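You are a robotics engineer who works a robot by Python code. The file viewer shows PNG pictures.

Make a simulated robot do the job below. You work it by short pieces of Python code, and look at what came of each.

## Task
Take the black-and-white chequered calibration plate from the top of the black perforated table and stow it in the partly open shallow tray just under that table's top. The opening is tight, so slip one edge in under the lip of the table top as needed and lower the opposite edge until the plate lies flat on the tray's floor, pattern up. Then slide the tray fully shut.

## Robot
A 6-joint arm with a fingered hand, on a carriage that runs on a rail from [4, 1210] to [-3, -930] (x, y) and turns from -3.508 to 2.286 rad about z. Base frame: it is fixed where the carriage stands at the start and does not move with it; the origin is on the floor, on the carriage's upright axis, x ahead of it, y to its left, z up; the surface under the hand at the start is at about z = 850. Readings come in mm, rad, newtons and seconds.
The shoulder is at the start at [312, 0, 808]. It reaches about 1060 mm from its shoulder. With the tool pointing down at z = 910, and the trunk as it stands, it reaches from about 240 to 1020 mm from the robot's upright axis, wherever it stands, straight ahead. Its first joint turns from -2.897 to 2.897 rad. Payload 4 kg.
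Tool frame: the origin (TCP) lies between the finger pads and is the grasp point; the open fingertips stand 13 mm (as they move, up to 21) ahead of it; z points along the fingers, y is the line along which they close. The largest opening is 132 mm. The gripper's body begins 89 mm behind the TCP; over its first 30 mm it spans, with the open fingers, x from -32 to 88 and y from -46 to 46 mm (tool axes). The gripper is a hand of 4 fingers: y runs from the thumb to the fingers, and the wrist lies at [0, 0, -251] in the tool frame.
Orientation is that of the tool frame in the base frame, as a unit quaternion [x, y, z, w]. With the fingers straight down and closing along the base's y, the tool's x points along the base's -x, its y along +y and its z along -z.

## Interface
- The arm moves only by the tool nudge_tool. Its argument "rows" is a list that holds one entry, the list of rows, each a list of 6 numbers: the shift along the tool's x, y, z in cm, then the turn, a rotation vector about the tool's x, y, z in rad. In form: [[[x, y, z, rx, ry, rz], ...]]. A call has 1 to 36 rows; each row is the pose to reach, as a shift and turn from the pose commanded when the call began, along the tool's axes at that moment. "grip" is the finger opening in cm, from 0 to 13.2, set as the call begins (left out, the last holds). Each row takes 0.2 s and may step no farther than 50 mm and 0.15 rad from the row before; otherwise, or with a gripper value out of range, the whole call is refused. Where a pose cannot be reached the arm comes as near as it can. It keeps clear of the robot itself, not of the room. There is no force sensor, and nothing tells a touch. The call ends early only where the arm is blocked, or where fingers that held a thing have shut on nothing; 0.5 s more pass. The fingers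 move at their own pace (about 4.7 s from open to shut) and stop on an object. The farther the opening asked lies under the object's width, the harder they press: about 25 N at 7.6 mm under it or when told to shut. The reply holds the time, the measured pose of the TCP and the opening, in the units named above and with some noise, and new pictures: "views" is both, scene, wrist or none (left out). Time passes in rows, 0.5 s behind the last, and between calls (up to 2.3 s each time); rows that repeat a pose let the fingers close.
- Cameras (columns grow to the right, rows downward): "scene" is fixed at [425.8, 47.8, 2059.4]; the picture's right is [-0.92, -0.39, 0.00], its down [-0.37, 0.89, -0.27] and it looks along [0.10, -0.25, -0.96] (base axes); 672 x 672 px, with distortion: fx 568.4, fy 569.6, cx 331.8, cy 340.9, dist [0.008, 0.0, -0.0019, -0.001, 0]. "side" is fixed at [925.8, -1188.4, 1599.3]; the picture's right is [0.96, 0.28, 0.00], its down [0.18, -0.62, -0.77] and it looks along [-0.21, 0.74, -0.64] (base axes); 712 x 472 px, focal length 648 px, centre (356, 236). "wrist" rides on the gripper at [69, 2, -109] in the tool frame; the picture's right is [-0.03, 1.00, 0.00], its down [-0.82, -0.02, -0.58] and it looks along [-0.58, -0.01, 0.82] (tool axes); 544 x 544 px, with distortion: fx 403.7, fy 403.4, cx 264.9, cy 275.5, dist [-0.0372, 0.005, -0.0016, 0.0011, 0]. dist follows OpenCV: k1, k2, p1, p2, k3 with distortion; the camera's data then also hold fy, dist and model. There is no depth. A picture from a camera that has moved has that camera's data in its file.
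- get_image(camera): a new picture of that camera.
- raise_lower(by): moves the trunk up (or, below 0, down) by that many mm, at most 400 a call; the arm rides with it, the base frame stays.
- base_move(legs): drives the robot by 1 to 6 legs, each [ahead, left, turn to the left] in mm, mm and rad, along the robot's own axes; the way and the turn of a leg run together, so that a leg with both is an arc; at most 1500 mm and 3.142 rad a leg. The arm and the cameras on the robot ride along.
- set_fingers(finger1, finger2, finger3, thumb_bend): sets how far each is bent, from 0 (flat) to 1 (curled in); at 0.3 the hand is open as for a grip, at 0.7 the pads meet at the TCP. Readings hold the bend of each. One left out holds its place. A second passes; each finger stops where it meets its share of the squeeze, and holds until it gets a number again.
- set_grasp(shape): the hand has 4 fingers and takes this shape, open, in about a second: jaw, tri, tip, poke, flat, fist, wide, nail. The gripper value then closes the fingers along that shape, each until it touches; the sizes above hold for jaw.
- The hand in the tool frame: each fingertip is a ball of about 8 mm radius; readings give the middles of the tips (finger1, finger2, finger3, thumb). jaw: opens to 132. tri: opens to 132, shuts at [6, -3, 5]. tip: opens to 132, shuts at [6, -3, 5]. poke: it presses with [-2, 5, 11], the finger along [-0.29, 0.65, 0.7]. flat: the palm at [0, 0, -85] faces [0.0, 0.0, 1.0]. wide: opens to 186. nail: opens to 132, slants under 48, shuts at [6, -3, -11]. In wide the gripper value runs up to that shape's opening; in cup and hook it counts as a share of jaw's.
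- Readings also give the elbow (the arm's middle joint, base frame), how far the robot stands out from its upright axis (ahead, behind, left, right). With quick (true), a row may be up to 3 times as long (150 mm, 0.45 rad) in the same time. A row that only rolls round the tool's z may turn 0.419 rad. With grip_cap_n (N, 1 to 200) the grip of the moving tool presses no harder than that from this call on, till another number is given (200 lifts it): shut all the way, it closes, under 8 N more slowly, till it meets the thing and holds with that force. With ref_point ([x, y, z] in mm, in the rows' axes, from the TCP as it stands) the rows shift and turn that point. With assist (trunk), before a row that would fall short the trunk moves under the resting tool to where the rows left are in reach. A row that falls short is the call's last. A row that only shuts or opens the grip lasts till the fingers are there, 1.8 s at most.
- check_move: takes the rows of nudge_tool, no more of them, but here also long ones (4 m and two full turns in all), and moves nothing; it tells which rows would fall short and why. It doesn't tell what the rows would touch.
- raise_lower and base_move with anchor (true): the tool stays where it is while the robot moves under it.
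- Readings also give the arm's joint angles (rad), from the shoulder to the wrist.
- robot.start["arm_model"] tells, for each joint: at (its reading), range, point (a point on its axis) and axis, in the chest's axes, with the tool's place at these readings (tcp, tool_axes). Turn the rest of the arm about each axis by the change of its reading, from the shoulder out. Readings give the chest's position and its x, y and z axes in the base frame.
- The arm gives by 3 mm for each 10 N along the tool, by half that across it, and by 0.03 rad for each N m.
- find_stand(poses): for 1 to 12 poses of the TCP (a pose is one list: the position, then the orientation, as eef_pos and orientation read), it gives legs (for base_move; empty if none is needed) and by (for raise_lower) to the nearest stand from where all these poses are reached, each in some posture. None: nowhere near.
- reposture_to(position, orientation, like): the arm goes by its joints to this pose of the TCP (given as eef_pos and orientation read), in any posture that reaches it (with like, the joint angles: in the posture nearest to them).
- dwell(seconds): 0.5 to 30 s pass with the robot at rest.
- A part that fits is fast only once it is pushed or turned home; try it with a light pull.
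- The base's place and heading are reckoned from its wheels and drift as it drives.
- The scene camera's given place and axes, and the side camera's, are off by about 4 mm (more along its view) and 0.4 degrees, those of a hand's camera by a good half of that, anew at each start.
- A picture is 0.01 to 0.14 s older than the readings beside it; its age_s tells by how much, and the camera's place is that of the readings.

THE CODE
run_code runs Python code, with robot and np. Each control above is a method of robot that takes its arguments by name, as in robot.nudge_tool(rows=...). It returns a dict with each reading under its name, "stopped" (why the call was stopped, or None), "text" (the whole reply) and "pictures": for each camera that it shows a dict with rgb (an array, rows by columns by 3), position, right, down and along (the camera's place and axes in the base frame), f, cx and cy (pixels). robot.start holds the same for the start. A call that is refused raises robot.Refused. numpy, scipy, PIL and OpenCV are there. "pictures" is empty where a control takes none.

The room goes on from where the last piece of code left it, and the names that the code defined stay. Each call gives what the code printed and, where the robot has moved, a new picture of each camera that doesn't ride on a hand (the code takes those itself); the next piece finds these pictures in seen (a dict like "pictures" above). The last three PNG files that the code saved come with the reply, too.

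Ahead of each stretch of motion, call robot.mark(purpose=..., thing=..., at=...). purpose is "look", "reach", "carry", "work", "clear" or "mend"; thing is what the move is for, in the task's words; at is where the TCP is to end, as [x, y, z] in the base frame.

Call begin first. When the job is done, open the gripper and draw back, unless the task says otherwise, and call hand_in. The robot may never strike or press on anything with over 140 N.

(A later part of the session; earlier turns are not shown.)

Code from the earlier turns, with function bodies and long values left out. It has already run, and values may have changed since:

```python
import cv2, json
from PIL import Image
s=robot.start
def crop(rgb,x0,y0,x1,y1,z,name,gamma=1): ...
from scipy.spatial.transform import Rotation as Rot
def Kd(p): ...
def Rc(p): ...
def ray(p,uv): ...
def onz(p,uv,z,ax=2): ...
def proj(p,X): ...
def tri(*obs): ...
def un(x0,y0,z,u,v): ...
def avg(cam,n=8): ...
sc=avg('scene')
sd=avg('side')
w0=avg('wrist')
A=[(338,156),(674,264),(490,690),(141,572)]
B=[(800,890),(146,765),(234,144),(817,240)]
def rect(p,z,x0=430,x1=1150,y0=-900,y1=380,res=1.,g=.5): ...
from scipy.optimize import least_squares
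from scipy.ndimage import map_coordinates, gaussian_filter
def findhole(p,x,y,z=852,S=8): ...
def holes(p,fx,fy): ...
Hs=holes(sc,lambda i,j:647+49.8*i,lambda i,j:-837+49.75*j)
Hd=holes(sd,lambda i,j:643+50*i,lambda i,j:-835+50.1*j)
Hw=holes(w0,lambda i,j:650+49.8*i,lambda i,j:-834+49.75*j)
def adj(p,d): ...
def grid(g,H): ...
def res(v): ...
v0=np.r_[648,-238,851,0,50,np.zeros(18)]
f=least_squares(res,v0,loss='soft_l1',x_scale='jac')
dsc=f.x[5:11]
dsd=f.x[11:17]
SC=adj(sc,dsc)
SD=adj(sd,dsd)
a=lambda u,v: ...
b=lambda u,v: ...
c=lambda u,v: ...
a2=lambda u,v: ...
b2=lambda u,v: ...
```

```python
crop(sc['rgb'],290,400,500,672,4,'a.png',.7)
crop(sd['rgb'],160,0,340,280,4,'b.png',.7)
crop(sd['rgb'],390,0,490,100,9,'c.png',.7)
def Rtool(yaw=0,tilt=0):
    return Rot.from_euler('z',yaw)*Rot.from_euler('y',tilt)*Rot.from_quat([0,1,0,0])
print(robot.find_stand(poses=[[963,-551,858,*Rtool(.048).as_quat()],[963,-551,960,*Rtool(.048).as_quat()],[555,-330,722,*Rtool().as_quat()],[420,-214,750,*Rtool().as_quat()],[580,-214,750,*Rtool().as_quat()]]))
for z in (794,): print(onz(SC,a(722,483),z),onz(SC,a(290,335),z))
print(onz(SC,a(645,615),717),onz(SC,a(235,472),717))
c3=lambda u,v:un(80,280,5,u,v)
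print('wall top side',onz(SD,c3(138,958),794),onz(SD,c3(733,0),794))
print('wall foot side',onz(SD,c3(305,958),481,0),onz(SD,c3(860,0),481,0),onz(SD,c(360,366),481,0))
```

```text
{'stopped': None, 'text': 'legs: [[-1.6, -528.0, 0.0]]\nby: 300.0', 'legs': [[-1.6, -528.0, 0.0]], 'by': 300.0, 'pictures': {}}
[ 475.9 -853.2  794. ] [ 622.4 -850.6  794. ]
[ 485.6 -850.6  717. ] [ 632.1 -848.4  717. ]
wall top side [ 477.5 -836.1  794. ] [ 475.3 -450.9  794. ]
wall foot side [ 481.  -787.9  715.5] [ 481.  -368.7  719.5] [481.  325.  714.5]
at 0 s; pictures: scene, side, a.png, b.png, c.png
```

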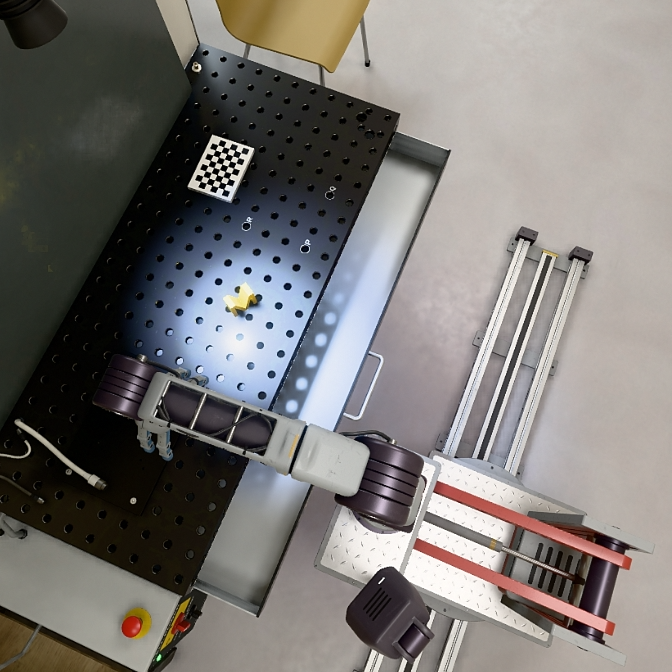

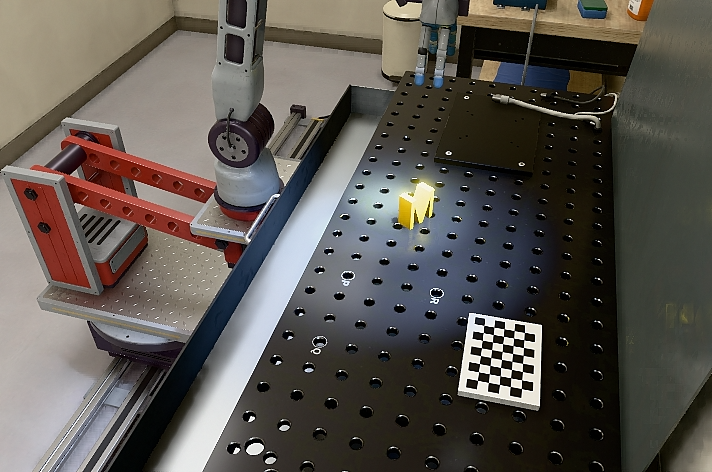

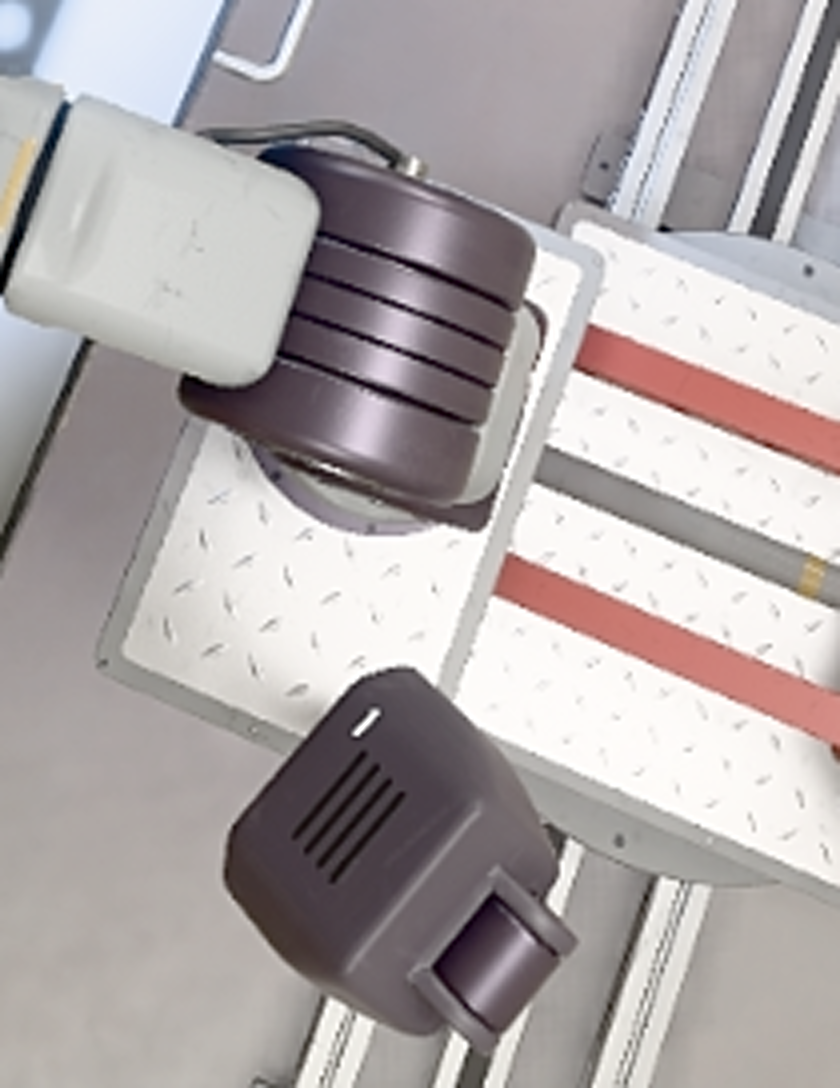

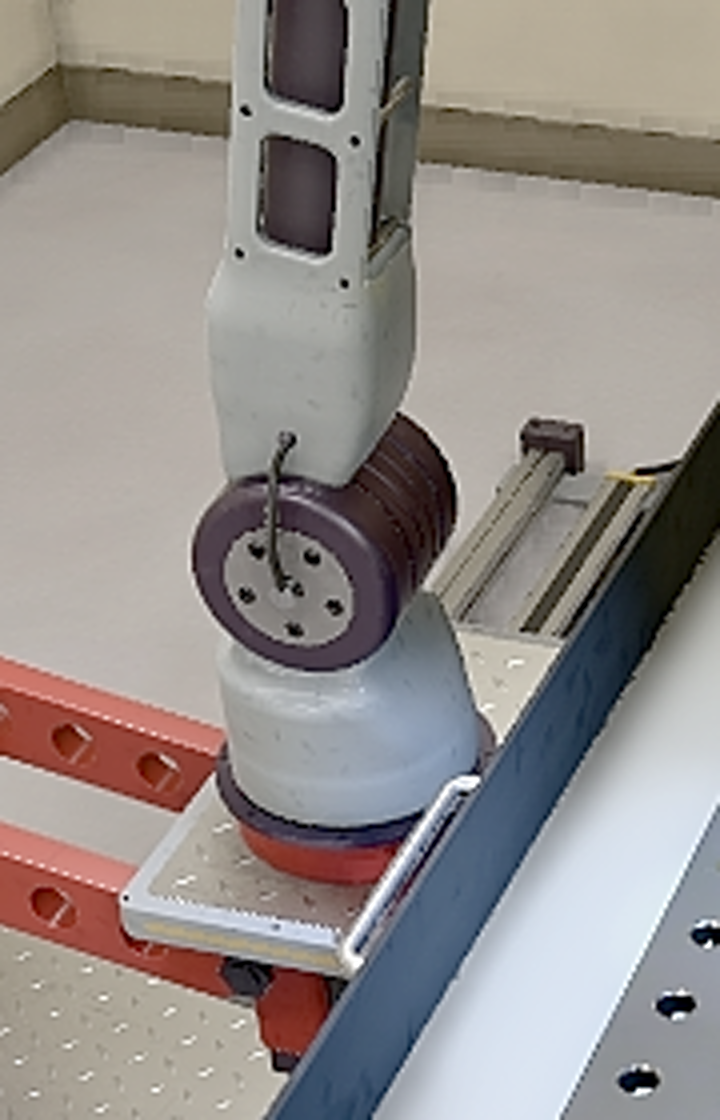

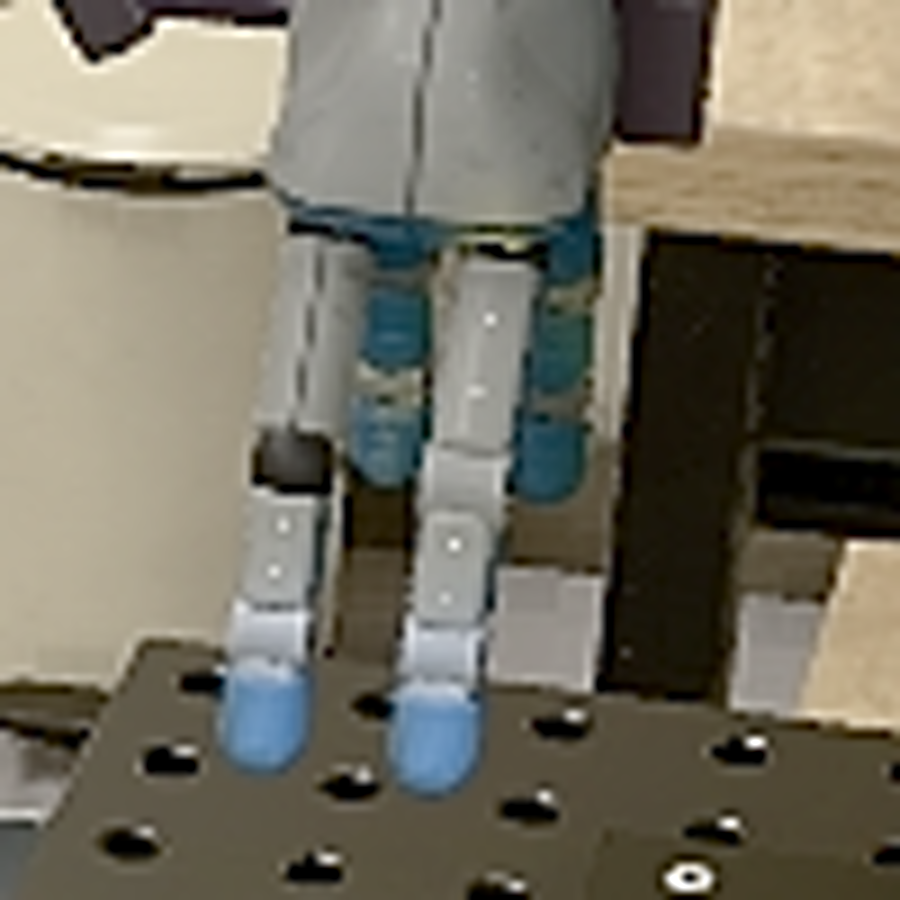

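```python
am=s['arm_model']
def fk(q):
    T=np.eye(4)
    for i in range(7):
        ax=np.array(am['axis'][i]);p=np.array(am['point'][i])
        R=Rot.from_rotvec(ax*(q[i]-am['at'][i])).as_matrix()
        M=np.eye(4);M[:3,:3]=R;M[:3,3]=p-R@p;T=T@M
    return T[:3,:3]@np.array(am['tcp'])+T[:3,3],Rot.from_matrix(T[:3,:3]@np.array(am['tool_axes']).T)
def ik(P,R,chest,q0=am['at']):
    def r(q):
        p,r_=fk(q);return np.r_[p+chest-P,300*(r_*R.inv()).as_rotvec(),q[2]]
    f=least_squares(r,q0);return np.round(f.x,2).tolist(),round(f.cost,2)
def row(P0,R0,P,R):
    return [*(R0.inv().apply(np.array(P,float)-P0)/10),*(R0.inv()*R).as_rotvec()]
P0=np.array(s['eef_pos']);R0=Rot.from_quat(s['orientation'])
by=-560
for P,R in [([963,-551,858],Rtool(.048)),([963,-551,920],Rtool(.048)),([555,-330,722],Rtool()),([555,-380,722],Rtool()),([545,-380,760],Rtool(0,.17)),([540,-380,900],Rtool(0,.17)),([405,-214,750],Rtool()),([405,-214,850],Rtool()),([580,-214,750],Rtool())]:
    print(P,ik(np.array(P),R,np.array([311,by,807])))
    print('   ',robot.check_move(rows=[[row(P0,R0,np.array(P)-[0,by,0],R)]])['text'])
```

```text
[963, -551, 858] ([-0.01, 0.61, -0.0, 1.13, -0.0, 1.4, -1.61], np.float64(0.0))
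    every row is in reach
fingertips at the last pose, as now bent (base frame): [[941.0, 82.0, 852.0], [977.0, 84.0, 852.0], [984.0, -64.0, 852.0], [948.0, -66.0, 852.0]]
[963, -551, 920] ([-0.01, 0.61, -0.0, 0.96, -0.0, 1.57, -1.61], np.float64(0.0))
    every row is in reach
fingertips at the last pose, as now bent (base frame): [[941.0, 82.0, 914.0], [977.0, 84.0, 914.0], [984.0, -64.0, 914.0], [948.0, -66.0, 914.0]]
[555, -330, 722] ([-0.76, 0.04, 0.0, 2.38, -0.0, 0.72, -0.81], np.float64(0.0))
    every row is in reach
fingertips at the last pose, as now bent (base frame): [[536.0, 304.0, 717.0], [572.0, 304.0, 717.0], [572.0, 156.0, 717.0], [536.0, 156.0, 717.0]]
[555, -380, 722] ([-0.64, -0.03, 0.0, 2.46, -0.0, 0.71, -0.94], np.float64(0.0))
    every row is in reach
fingertips at the last pose, as now bent (base frame): [[536.0, 254.0, 717.0], [572.0, 254.0, 717.0], [572.0, 106.0, 717.0], [536.0, 106.0, 717.0]]
[545, -380, 760] ([-0.58, -0.03, -0.0, 2.35, 0.11, 0.97, -1.06], np.float64(0.0))
    every row is in reach
fingertips at the last pose, as now bent (base frame): [[526.0, 254.0, 758.0], [561.0, 254.0, 752.0], [561.0, 106.0, 752.0], [526.0, 106.0, 758.0]]
[540, -380, 900] ([-0.59, -0.2, 0.0, 2.09, 0.1, 1.39, -1.01], np.float64(0.0))
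    every row is in reach
fingertips at the last pose, as now bent (base frame): [[521.0, 254.0, 898.0], [556.0, 254.0, 892.0], [556.0, 106.0, 892.0], [521.0, 106.0, 898.0]]
[405, -214, 750] ([-1.31, 0.04, 0.0, 2.28, -0.0, 0.82, -0.27], np.float64(0.0))
    would fall short: row 1 (row 1: the arm would meet the robot's body; short by 52.0 mm and 0.0 rad; the last pose is in reach with the trunk moved by -100.0 mm; with assist the robot looks for a place from which the rows are in reach)
fingertips at the last pose, as now bent (base frame): [[386.0, 420.0, 745.0], [422.0, 420.0, 745.0], [422.0, 272.0, 745.0], [386.0, 272.0, 745.0]]
[405, -214, 850] ([-1.31, -0.08, 0.0, 2.12, -0.0, 1.11, -0.27], np.float64(0.0))
    every row is in reach
fingertips at the last pose, as now bent (base frame): [[386.0, 420.0, 845.0], [422.0, 420.0, 845.0], [422.0, 272.0, 845.0], [386.0, 272.0, 845.0]]
[580, -214, 750] ([-0.91, 0.2, 0.0, 2.07, -0.0, 0.87, -0.66], np.float64(0.0))
    every row is in reach
fingertips at the last pose, as now bent (base frame): [[561.0, 420.0, 745.0], [597.0, 420.0, 745.0], [597.0, 272.0, 745.0], [561.0, 272.0, 745.0]]
at 0 s; pictures: scene, side
```

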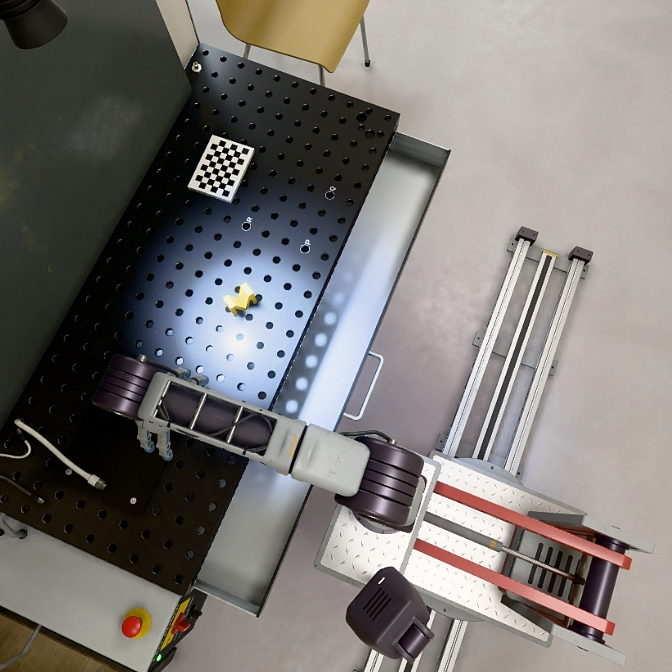

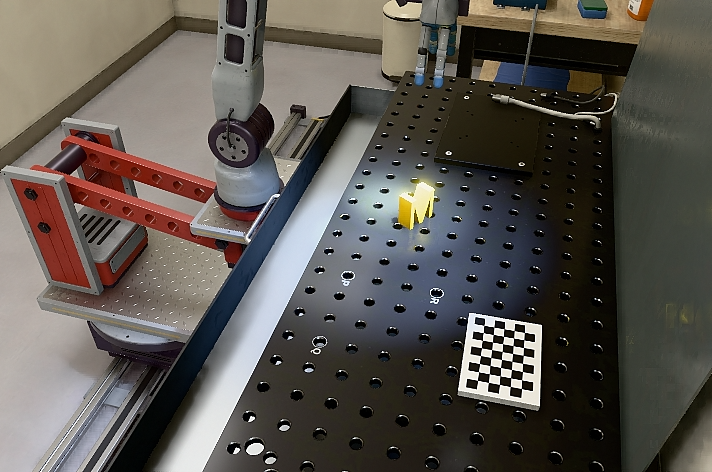

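```python
for by in (-600,-630,-660,-700):
    seq=[([963,-551,920],Rtool(.048)),([963,-551,858],Rtool(.048)),([540,by+230,900],Rtool(0,.17)),([545,by+230,760],Rtool(0,.17)),([565,by+230,722],Rtool()),([555,by+230,850],Rtool()),([395,-214,840],Rtool()),([395,-214,742],Rtool()),([570,-214,742],Rtool())]
    print(by,robot.check_move(rows=[[row(P0,R0,np.array(P)-[0,by,0],R) for P,R in seq]])['text'])
for z in (900,1000,1100,1200,1300,1400): 
    X=onz(SC,(388,612),z);print(X,proj(SD,X))
print(tri((SC,(243,308)),(SD,(425,187))))
```

```text
-600 would fall short: row 8, 9 (row 8: the arm would meet the robot's body; short by 52.0 mm and 0.0 rad; another posture of the arm reaches the last pose; with assist the robot looks for a place from which the rows are in reach)
fingertips at the last pose, as now bent (base frame): [[551.0, 460.0, 737.0], [587.0, 460.0, 737.0], [587.0, 312.0, 737.0], [551.0, 312.0, 737.0]]
-630 would fall short: row 8, 9 (row 8: the arm would meet the robot's body; short by 54.0 mm and 0.0 rad; another posture of the arm reaches the last pose; with assist the robot looks for a place from which the rows are in reach)
fingertips at the last pose, as now bent (base frame): [[551.0, 490.0, 737.0], [587.0, 490.0, 737.0], [587.0, 342.0, 737.0], [551.0, 342.0, 737.0]]
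-660 would fall short: row 7, 8, 9 (row 7: the arm would meet the robot's body; short by 14.0 mm and 0.0 rad; another posture of the arm reaches the last pose; with assist the robot looks for a place from which the rows are in reach)
fingertips at the last pose, as now bent (base frame): [[551.0, 520.0, 737.0], [587.0, 520.0, 737.0], [587.0, 372.0, 737.0], [551.0, 372.0, 737.0]]
-700 would fall short: row 7, 8, 9 (row 7: the arm would meet the robot's body; short by 60.0 mm and 0.0 rad; another posture of the arm reaches the last pose; with assist the robot looks for a place from which the rows are in reach)
fingertips at the last pose, as now bent (base frame): [[551.0, 560.0, 737.0], [587.0, 560.0, 737.0], [587.0, 412.0, 737.0], [551.0, 412.0, 737.0]]
[249.7 202.2 900. ] [[247.7  56.7]]
[ 265.4  189.3 1000. ] [[247.1  20. ]]
[ 281.1  176.3 1100. ] [[246.5 -20.5]]
[ 296.8  163.4 1200. ] [[245.7 -65.6]]
[ 312.5  150.4 1300. ] [[ 244.9 -116. ]]
[ 328.2  137.5 1400. ] [[ 244.  -172.8]]
(array([ 770. , -235.3,  902.3]), [15.3, 15.3])
at 0 s; pictures: scene, side
```

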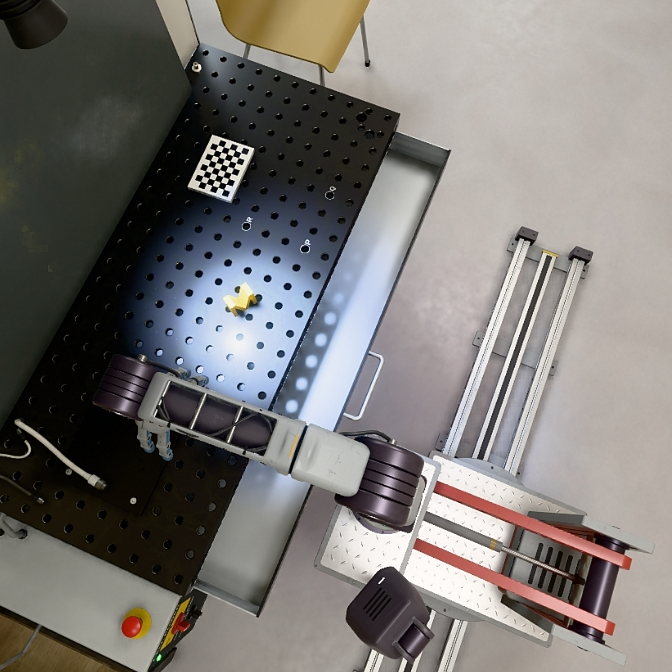

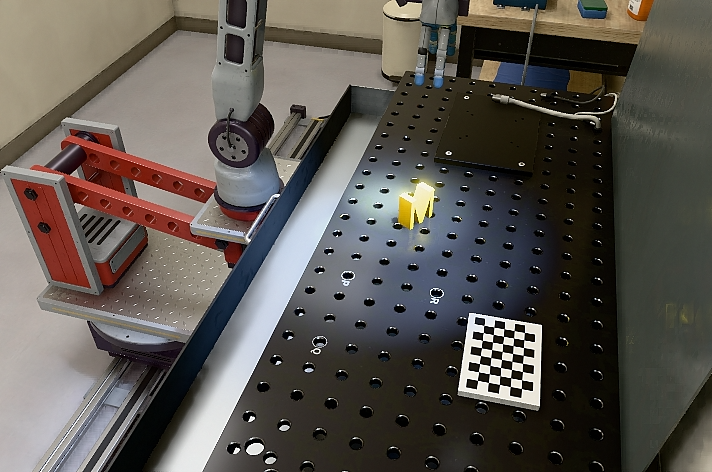

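```python
def test(by,h,seq):
    Rz=Rot.from_euler('z',-h)
    t=robot.check_move(rows=[[row(P0,R0,Rz.apply(np.array(P)-[0,by,0]),Rz*R) for P,R in seq]])['text']
    return t.split('\n')[0][:110]
for h in (0,.15,.3,.4):
  for sy in (-490,-530,-570):
    by=sy-312*np.sin(h)
    seq=[([963,-551,920],Rtool(.048)),([963,-551,858],Rtool(.048)),([540,sy+200,900],Rtool(0,.17)),([545,sy+200,760],Rtool(0,.17)),([565,sy+200,722],Rtool()),([555,sy+200,850],Rtool()),([395,-214,840],Rtool()),([395,-214,742],Rtool()),([570,-214,742],Rtool())]
    print(h,sy,round(by),test(by,h,seq))
```

```text
0 -490 -490 would fall short: row 7, 8, 9 (row 7: the arm would meet the robot's body; short by 26.0 mm and 0.0 rad; anoth
0 -530 -530 would fall short: row 7, 8, 9 (row 7: the arm would meet the robot's body; short by 23.0 mm and 0.0 rad; anoth
0 -570 -570 would fall short: row 8, 9 (row 8: the arm would meet the robot's body; short by 91.0 mm and 0.0 rad; another 
0.15 -490 -537 every row is in reach
0.15 -530 -577 every row is in reach
0.15 -570 -617 every row is in reach
0.3 -490 -582 every row is in reach
0.3 -530 -622 every row is in reach
0.3 -570 -662 every row is in reach
0.4 -490 -611 every row is in reach
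0.4 -530 -651 every row is in reach
0.4 -570 -691 every row is in reach
at 0 s; pictures: scene, side
```

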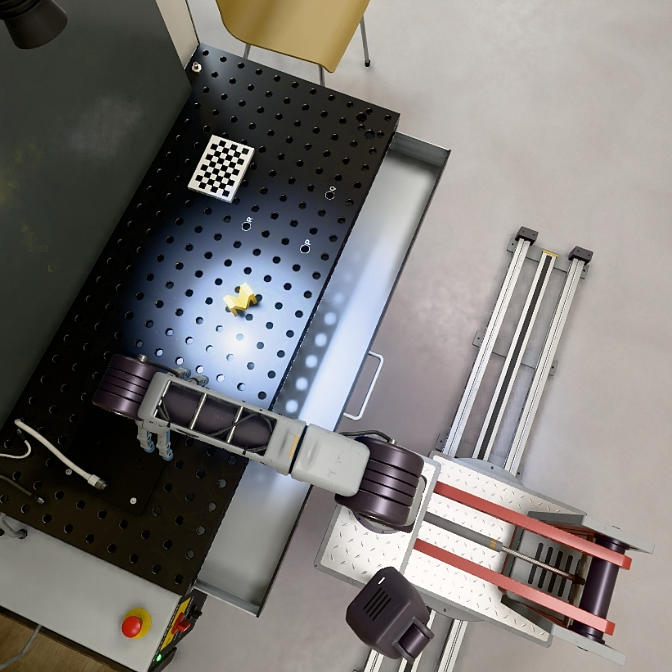

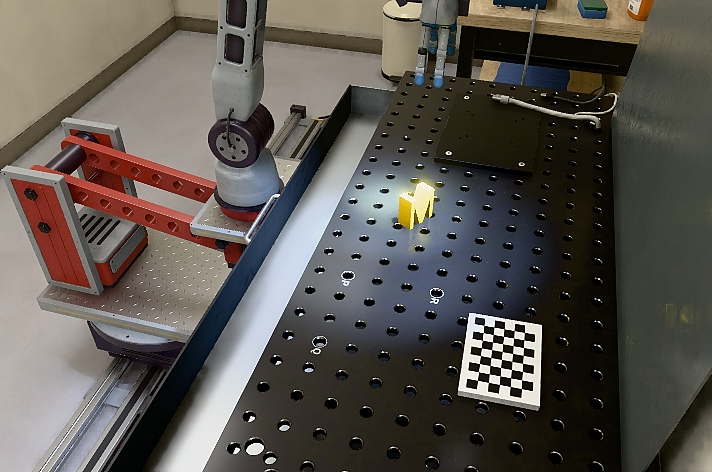

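```python
def show(r):
    print({k:r[k] for k in ('stopped','t','eef_pos','orientation','gripper_width','fingertips','bend','joint angles','robot x, y, heading','chest position') if k in r})
robot.mark(purpose='reach',thing='chequered calibration plate',at=[963,-551,858])
r=robot.base_move(legs=[[-2,-640,0.3]]);print(r['text'])
r=robot.set_grasp(shape='wide');show(r)
w1=avg('wrist',4);Image.fromarray(w1['rgb']).save('a.png')
```

```text
t: 3.6
eef_pos: [703.5, -374.9, 1028.5]
orientation: [-0.156, 0.988, 0.001, 0.001]
gripper_width: 132.1
shape: jaw
bend: [0.3, 0.3, 0.3, 0.3]
fingertips: [[18.0, 74.0, 5.1], [-17.1, 74.7, 5.1], [-18.1, -74.1, 4.9], [18.9, -73.9, 5.0]]
joint angles: [-0.051, 0.052, 0.0, 1.494, 0.0, 1.595, -1.52]
elbow: [350.7, -508.1, 1229.7]
trunk travel left (down, up): [-123.0, 505.0]
robot x, y, heading: [-4.2, -625.1, 0.309]
stands out: [789.0, 300.0, 2005.0, 548.0]
chest position: [294.1, -530.6, 807.8]
chest axes: [[0.9516, 0.3073, 0.0], [-0.3073, 0.9516, 0.0], [0.0, 0.0, 1.0]]
{'stopped': None, 't': 4.5, 'eef_pos': [703.6, -375.2, 1028.5], 'orientation': [-0.156, 0.988, 0.001, 0.001], 'gripper_width': 182.8, 'fingertips': [[17.2, 101.8, -11.9], [-18.2, 101.2, -12.2], [-17.9, -101.1, -11.9], [18.0, -100.3, -13.7]], 'bend': [0.04, 0.04, 0.04, 0.0], 'joint angles': [-0.052, 0.052, 0.0, 1.494, 0.0, 1.595, -1.518], 'robot x, y, heading': [-4.2, -625.5, 0.309], 'chest position': [294.1, -531.0, 807.8]}
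at 5 s; pictures: scene, side, a.png
```

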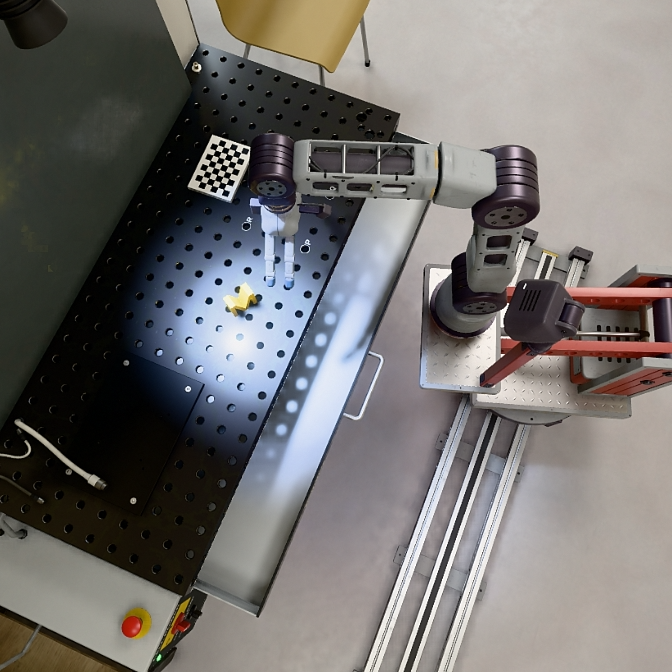

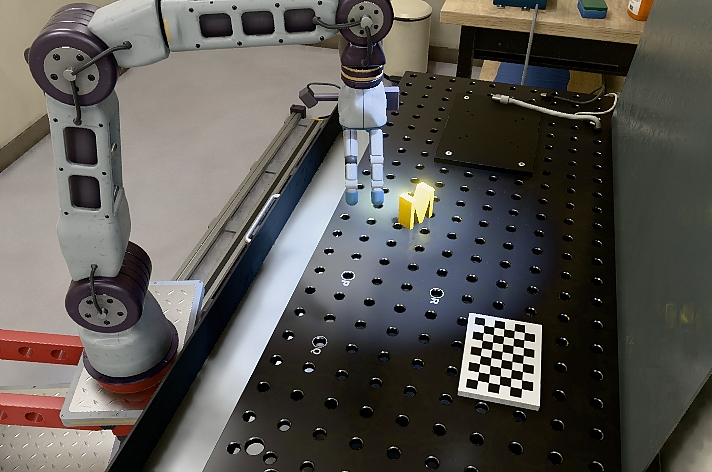

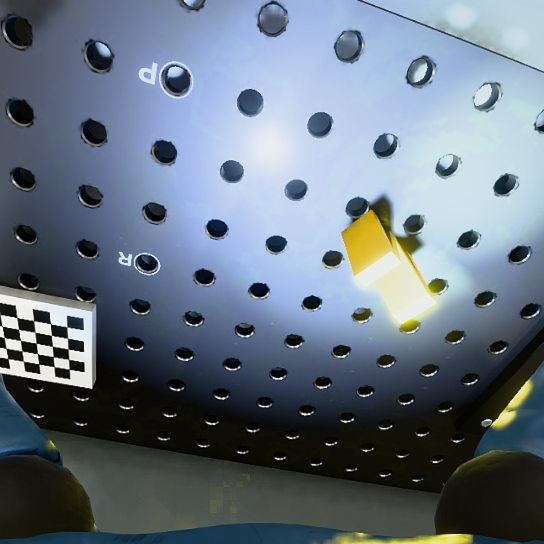

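```python
def cams(n=4): return adj(avg('scene',n),dsc),adj(avg('side',n),dsd)
S1,D1=cams()
def pose(r): return np.array(r['eef_pos']),Rot.from_quat(r['orientation'])
P1,R1=pose(r)
def cropm(p,x0,y0,x1,y1,z,name,pts=(),g=.7):
    c=(255*(p['rgb'][y0:y1,x0:x1]/255.)**g).astype(np.uint8)
    c=cv2.resize(c,None,fx=z,fy=z,interpolation=cv2.INTER_CUBIC)
    if len(pts):
        for u,v in proj(p,pts): cv2.circle(c,(int((u-x0+.5)*z),int((v-y0+.5)*z)),3,(255,0,0),-1)
    Image.fromarray(c).save(name)
pts=P1+R1.apply(np.array(r['fingertips']+[[0,0,0],[0,0,-251],[69,2,-109],[-35,0,-138],[-35,0,-89],[-60,0,-138],[-60,0,-89],[88,0,-89]]))
cropm(S1,220,150,350,300,7,'a.png',pts);cropm(D1,280,0,440,220,5,'b.png',pts)
Image.fromarray(rect(w1,851)).save('c.png')
```

```text
at 5 s; pictures: a.png, b.png, c.png
```

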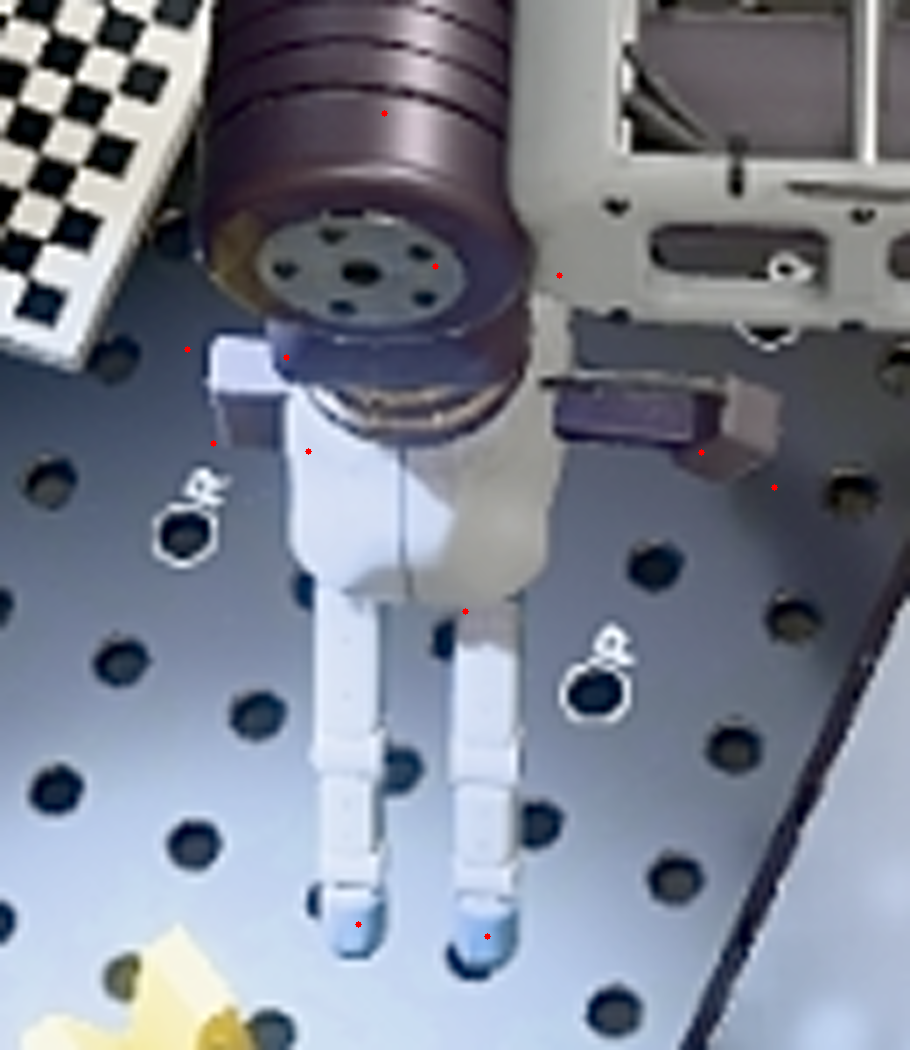

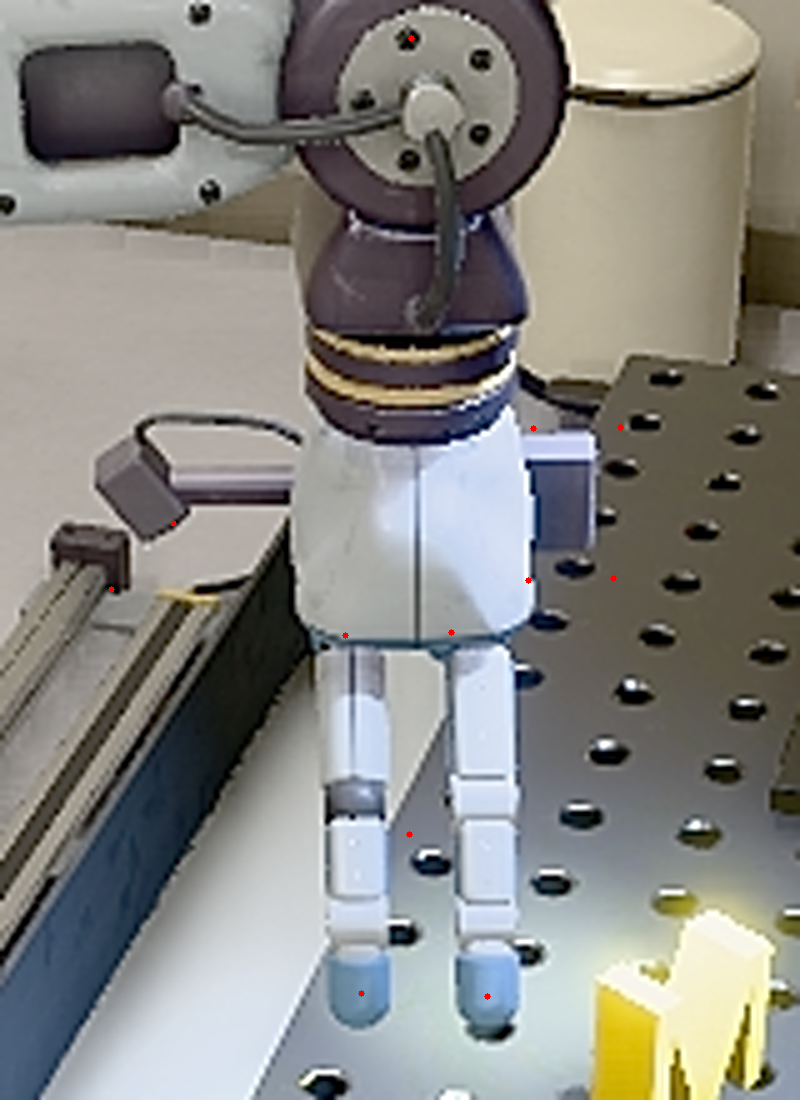

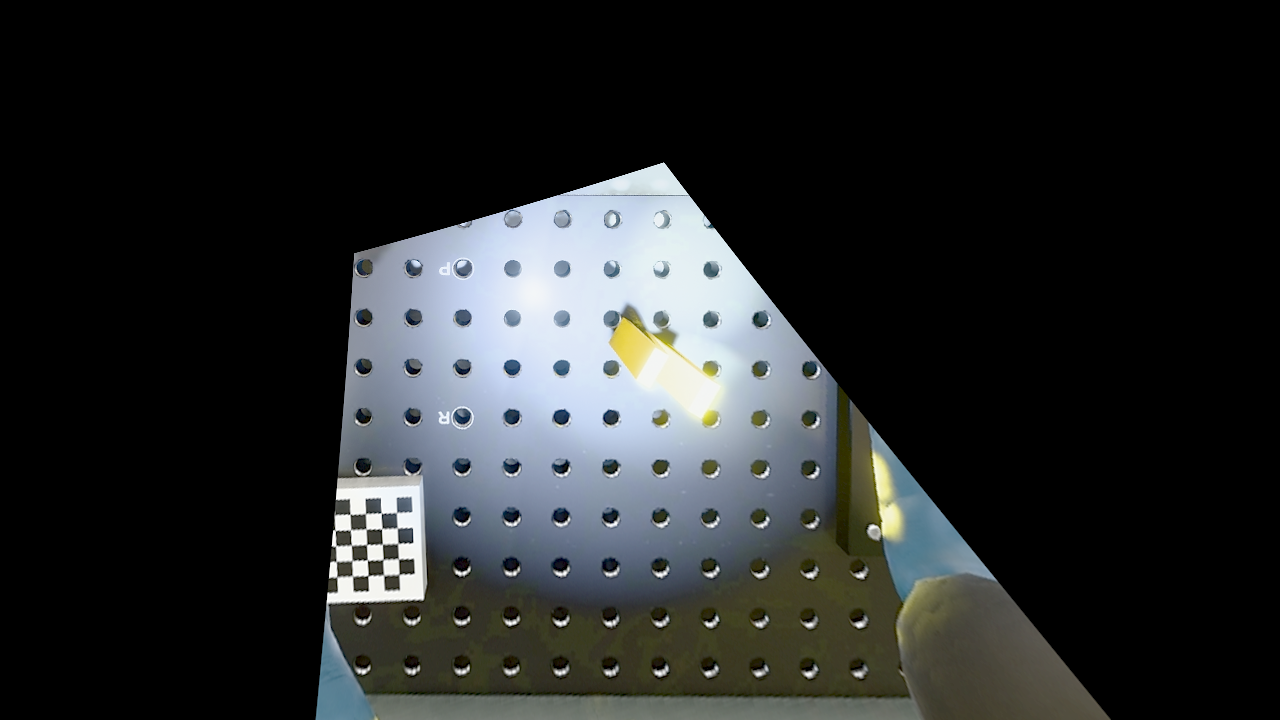

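```python
def toolray(p,uv,mir=False):
    o,v=ray(p,uv);o=R1.inv().apply(o-P1);v=R1.inv().apply(v)
    if mir:o[1]*=-1;v[1]*=-1
    return o[1:],v[1:]
for us,ud in [((348,755),(484,795)),((350,868),(487,918)),((358,924),(487,996))]:
    o1,v1=toolray(S1,un(220,150,7,*us));o2,v2=toolray(D1,un(280,0,5,*ud),True)
    t=np.linalg.solve(np.stack([v1,-v2],1),o2-o1);print(o1+v1*t[0])
from scipy.interpolate import PchipInterpolator
cmd=[P1.copy(),R1]
def path(wps,step=35,rstep=.1,ease=True,n=None):
    Ps=np.array([cmd[0]]+[np.array(w[0],float) for w in wps])
    Rs=np.array([np.zeros(3)]+[(cmd[1].inv()*w[1]).as_rotvec() for w in wps])
    st=np.array([w[2] if len(w)>2 else step for w in wps])
    d=np.maximum(np.linalg.norm(np.diff(Ps,axis=0),axis=1)/st,np.linalg.norm(np.diff(Rs,axis=0),axis=1)/rstep)+1e-6
    T=np.r_[0,np.cumsum(d)]
    n=n or max(1,int(np.ceil(T[-1]*(1.25 if ease else 1))))
    u=np.arange(1,n+1)/n
    if ease:u=.5*u+.5*(3*u*u-2*u**3)
    f=PchipInterpolator(T,np.c_[Ps,Rs])(u*T[-1])
    return [[*map(float,cmd[1].inv().apply(x[:3]-cmd[0])/10),*map(float,x[3:])] for x in f]
def go(wps,step=35,n=None,**kw):
    global r
    rows=path(wps,step,n=n)
    ck=robot.check_move(rows=[rows])['text']
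    if not ck.startswith('every'): print(ck);return
    r=robot.nudge_tool(rows=[rows],**kw)
    cmd[0]=np.array(wps[-1][0],float);cmd[1]=wps[-1][1]
    if r['stopped']: print(r['text']);cmd[0],cmd[1]=pose(r)
    print(len(rows),'rows');show(r);return r
yaw=.048
ex=np.array([np.cos(yaw),np.sin(yaw),0]);ey=np.array([-np.sin(yaw),np.cos(yaw),0])
C=np.array([963,-550.8,0]);Gp=C-15*ex
robot.mark(purpose='reach',thing='chequered calibration plate',at=[Gp[0],Gp[1],860])
go([([900,-525,950],Rtool(.08)),(Gp+[0,0,895],Rtool(yaw),25)],step=42,grip=16.6)
w2=avg('wrist',4);Image.fromarray(cv2.resize(w2['rgb'],None,fx=2,fy=2,interpolation=cv2.INTER_CUBIC)).save('a.png')
```

```text
[ 73.1 -62.1]
[ 93.8 -34.2]
[101.2 -12.1]
12 rows
{'stopped': None, 't': 7.6, 'eef_pos': [946.8, -552.0, 894.9], 'orientation': [-0.023, 1.0, -0.001, -0.001], 'gripper_width': 164.7, 'fingertips': [[17.8, 90.8, -5.0], [-17.8, 91.2, -6.4], [-17.7, -90.9, -5.4], [18.0, -91.0, -5.5]], 'bend': [0.15, 0.15, 0.14, 0.05], 'joint angles': [0.346, 0.604, 0.0, 1.044, -0.002, 1.496, -1.649], 'robot x, y, heading': [-4.2, -625.4, 0.309], 'chest position': [294.1, -531.0, 807.8]}
at 8 s; pictures: scene, side, a.png
```

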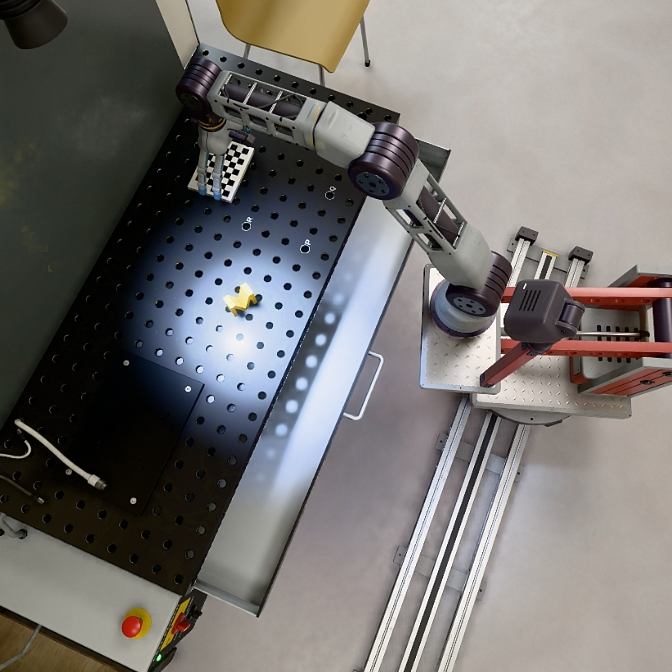

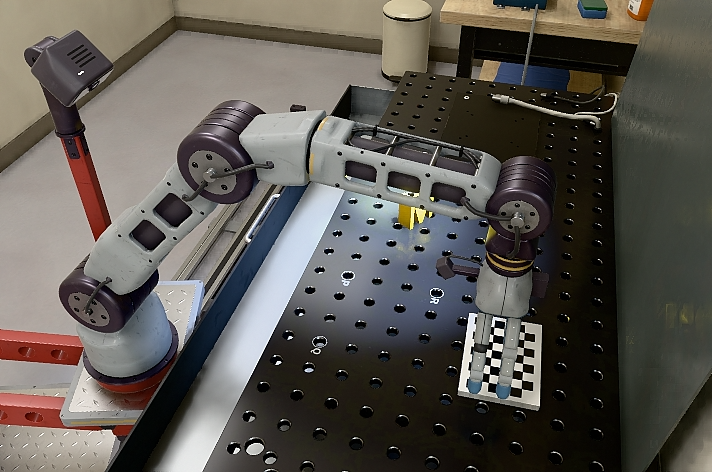

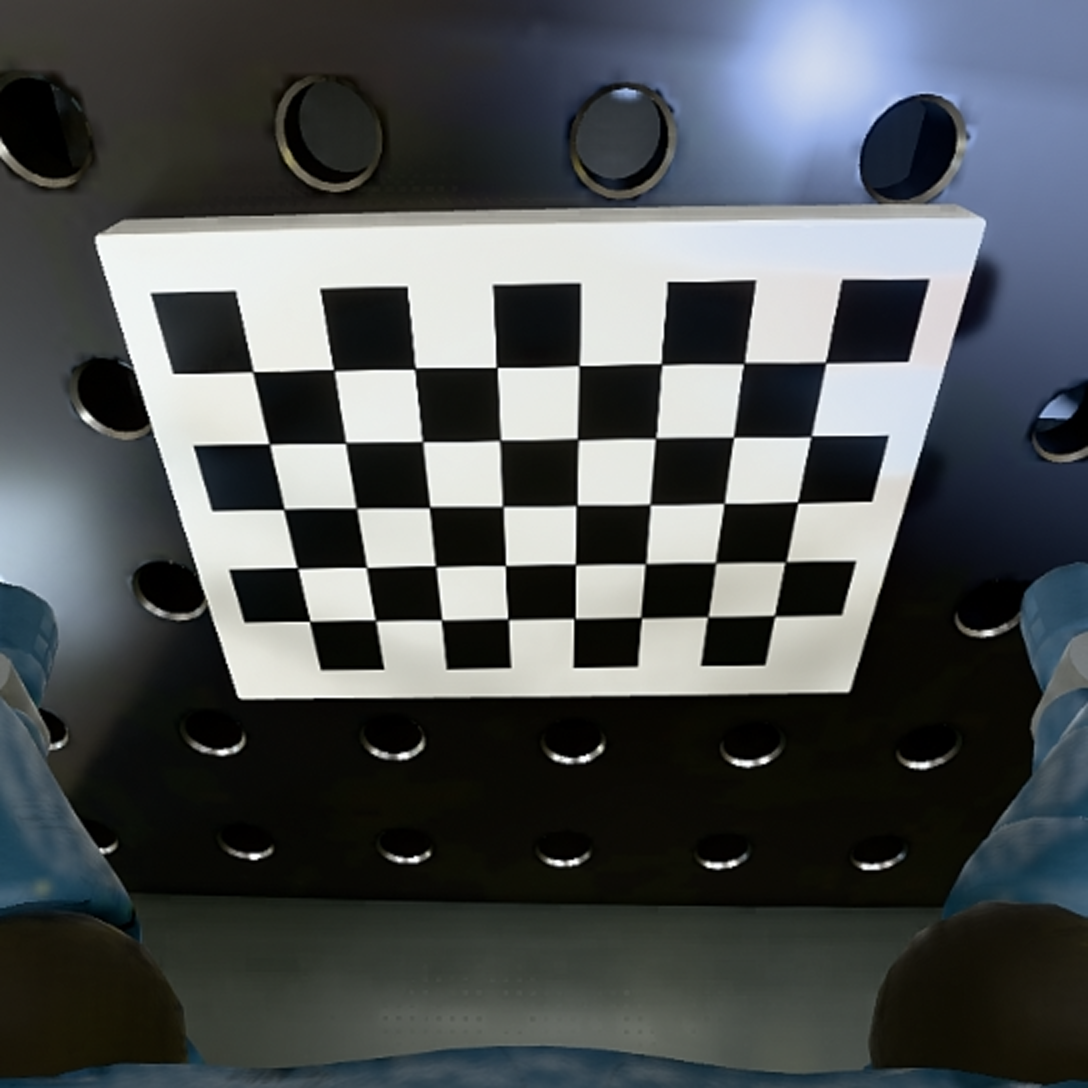

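```python
def plate(p):
    g=cv2.cvtColor(p['rgb'],cv2.COLOR_RGB2GRAY)
    ok,c=cv2.findChessboardCornersSB(g,(8,5),flags=cv2.CALIB_CB_ACCURACY|cv2.CALIB_CB_EXHAUSTIVE)
    if not ok: return None
    c=c.reshape(5,8,2)
    if c[0,0,0]>c[0,-1,0]:c=c[:,::-1]
    if c[0,0,1]>c[-1,0,1]:c=c[::-1]
    O=np.array([[(i-2)*15,(j-3.5)*15,0] for i in range(5) for j in range(8)],float)
    K,d=Kd(p);ok,rv,tv=cv2.solvePnP(O,np.ascontiguousarray(c.reshape(-1,2),float),K,d)
    e=np.abs(cv2.projectPoints(O,rv,tv,K,d)[0][:,0]-c.reshape(-1,2)).mean()
    return p['position']+Rc(p)@tv[:,0],Rot.from_matrix(Rc(p)@cv2.Rodrigues(rv)[0]),e
Pp,Rp,e=plate(w2);print(Pp,Rp.as_rotvec()*1000,e)
def inpl(p,uv,val,ax):
    o,v=ray(p,uv);o=Rp.inv().apply(o-Pp);v=Rp.inv().apply(v);return o+v*(val-o[ax])/v[ax]
for uv in [(95,236),(987,219),(851,692),(240,699)]: print(inpl(w2,un(0,0,2,*uv),0,2))
for uv in [(123,220),(957,205)]: print('bottom',inpl(w2,un(0,0,2,*uv),-55,0),inpl(w2,un(0,0,2,*uv),75*np.sign(uv[0]-500),1))
hs=[(329,134),(624,140),(914,148),(213,731),(393,736),(573,741),(753,744),(928,747)]
for z in (-10,-11,-12):
    H=np.array([inpl(w2,un(0,0,2,*uv),z,2) for uv in hs]);print(z,np.linalg.norm(H[0]-H[2]),np.linalg.norm(H[3]-H[7]))
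# fingertips in the start picture against their readings
pts=P0+R0.apply(np.array(s['fingertips']))
im=cv2.resize(w0['rgb'],None,fx=2,fy=2,interpolation=cv2.INTER_CUBIC)
for X in pts:
    v=X-w0['position'];v/=np.linalg.norm(v);e1=np.cross(v,[1,0,0]);e1/=np.linalg.norm(e1);e2=np.cross(v,e1)
    for u,v_ in proj(w0,[X+8*(np.cos(t)*e1+np.sin(t)*e2) for t in np.linspace(0,6.28,40)]): cv2.circle(im,(int(2*u+1),int(2*v_+1)),1,(255,0,0),-1)
Image.fromarray(im).save('a.png')
S2,D2=cams();P2,R2=pose(r);pts=P2+R2.apply(np.array(r['fingertips']))
cropm(S2,170,100,290,220,8,'b.png',pts);cropm(D2,430,280,570,420,7,'c.png',pts)
```

```text
[ 966.  -550.1  863.7] [ 1.5  5.  36.6] 0.08306953300513058
[-54.8 -74.3   0. ]
[-54.9  74.7   0. ]
[54.6 75.1  0. ]
[ 54.9 -74.4   0. ]
bottom [-55.  -73.6 -10. ] [-54.4 -75.  -12.8]
bottom [-55.   73.8  -9.7] [-54.5  75.  -12.1]
-10 98.65745570802365 197.06993030723518
-11 99.31732154935064 198.3880234450441
-12 99.97718739067764 199.706116582853
at 8 s; pictures: a.png, b.png, c.png
```

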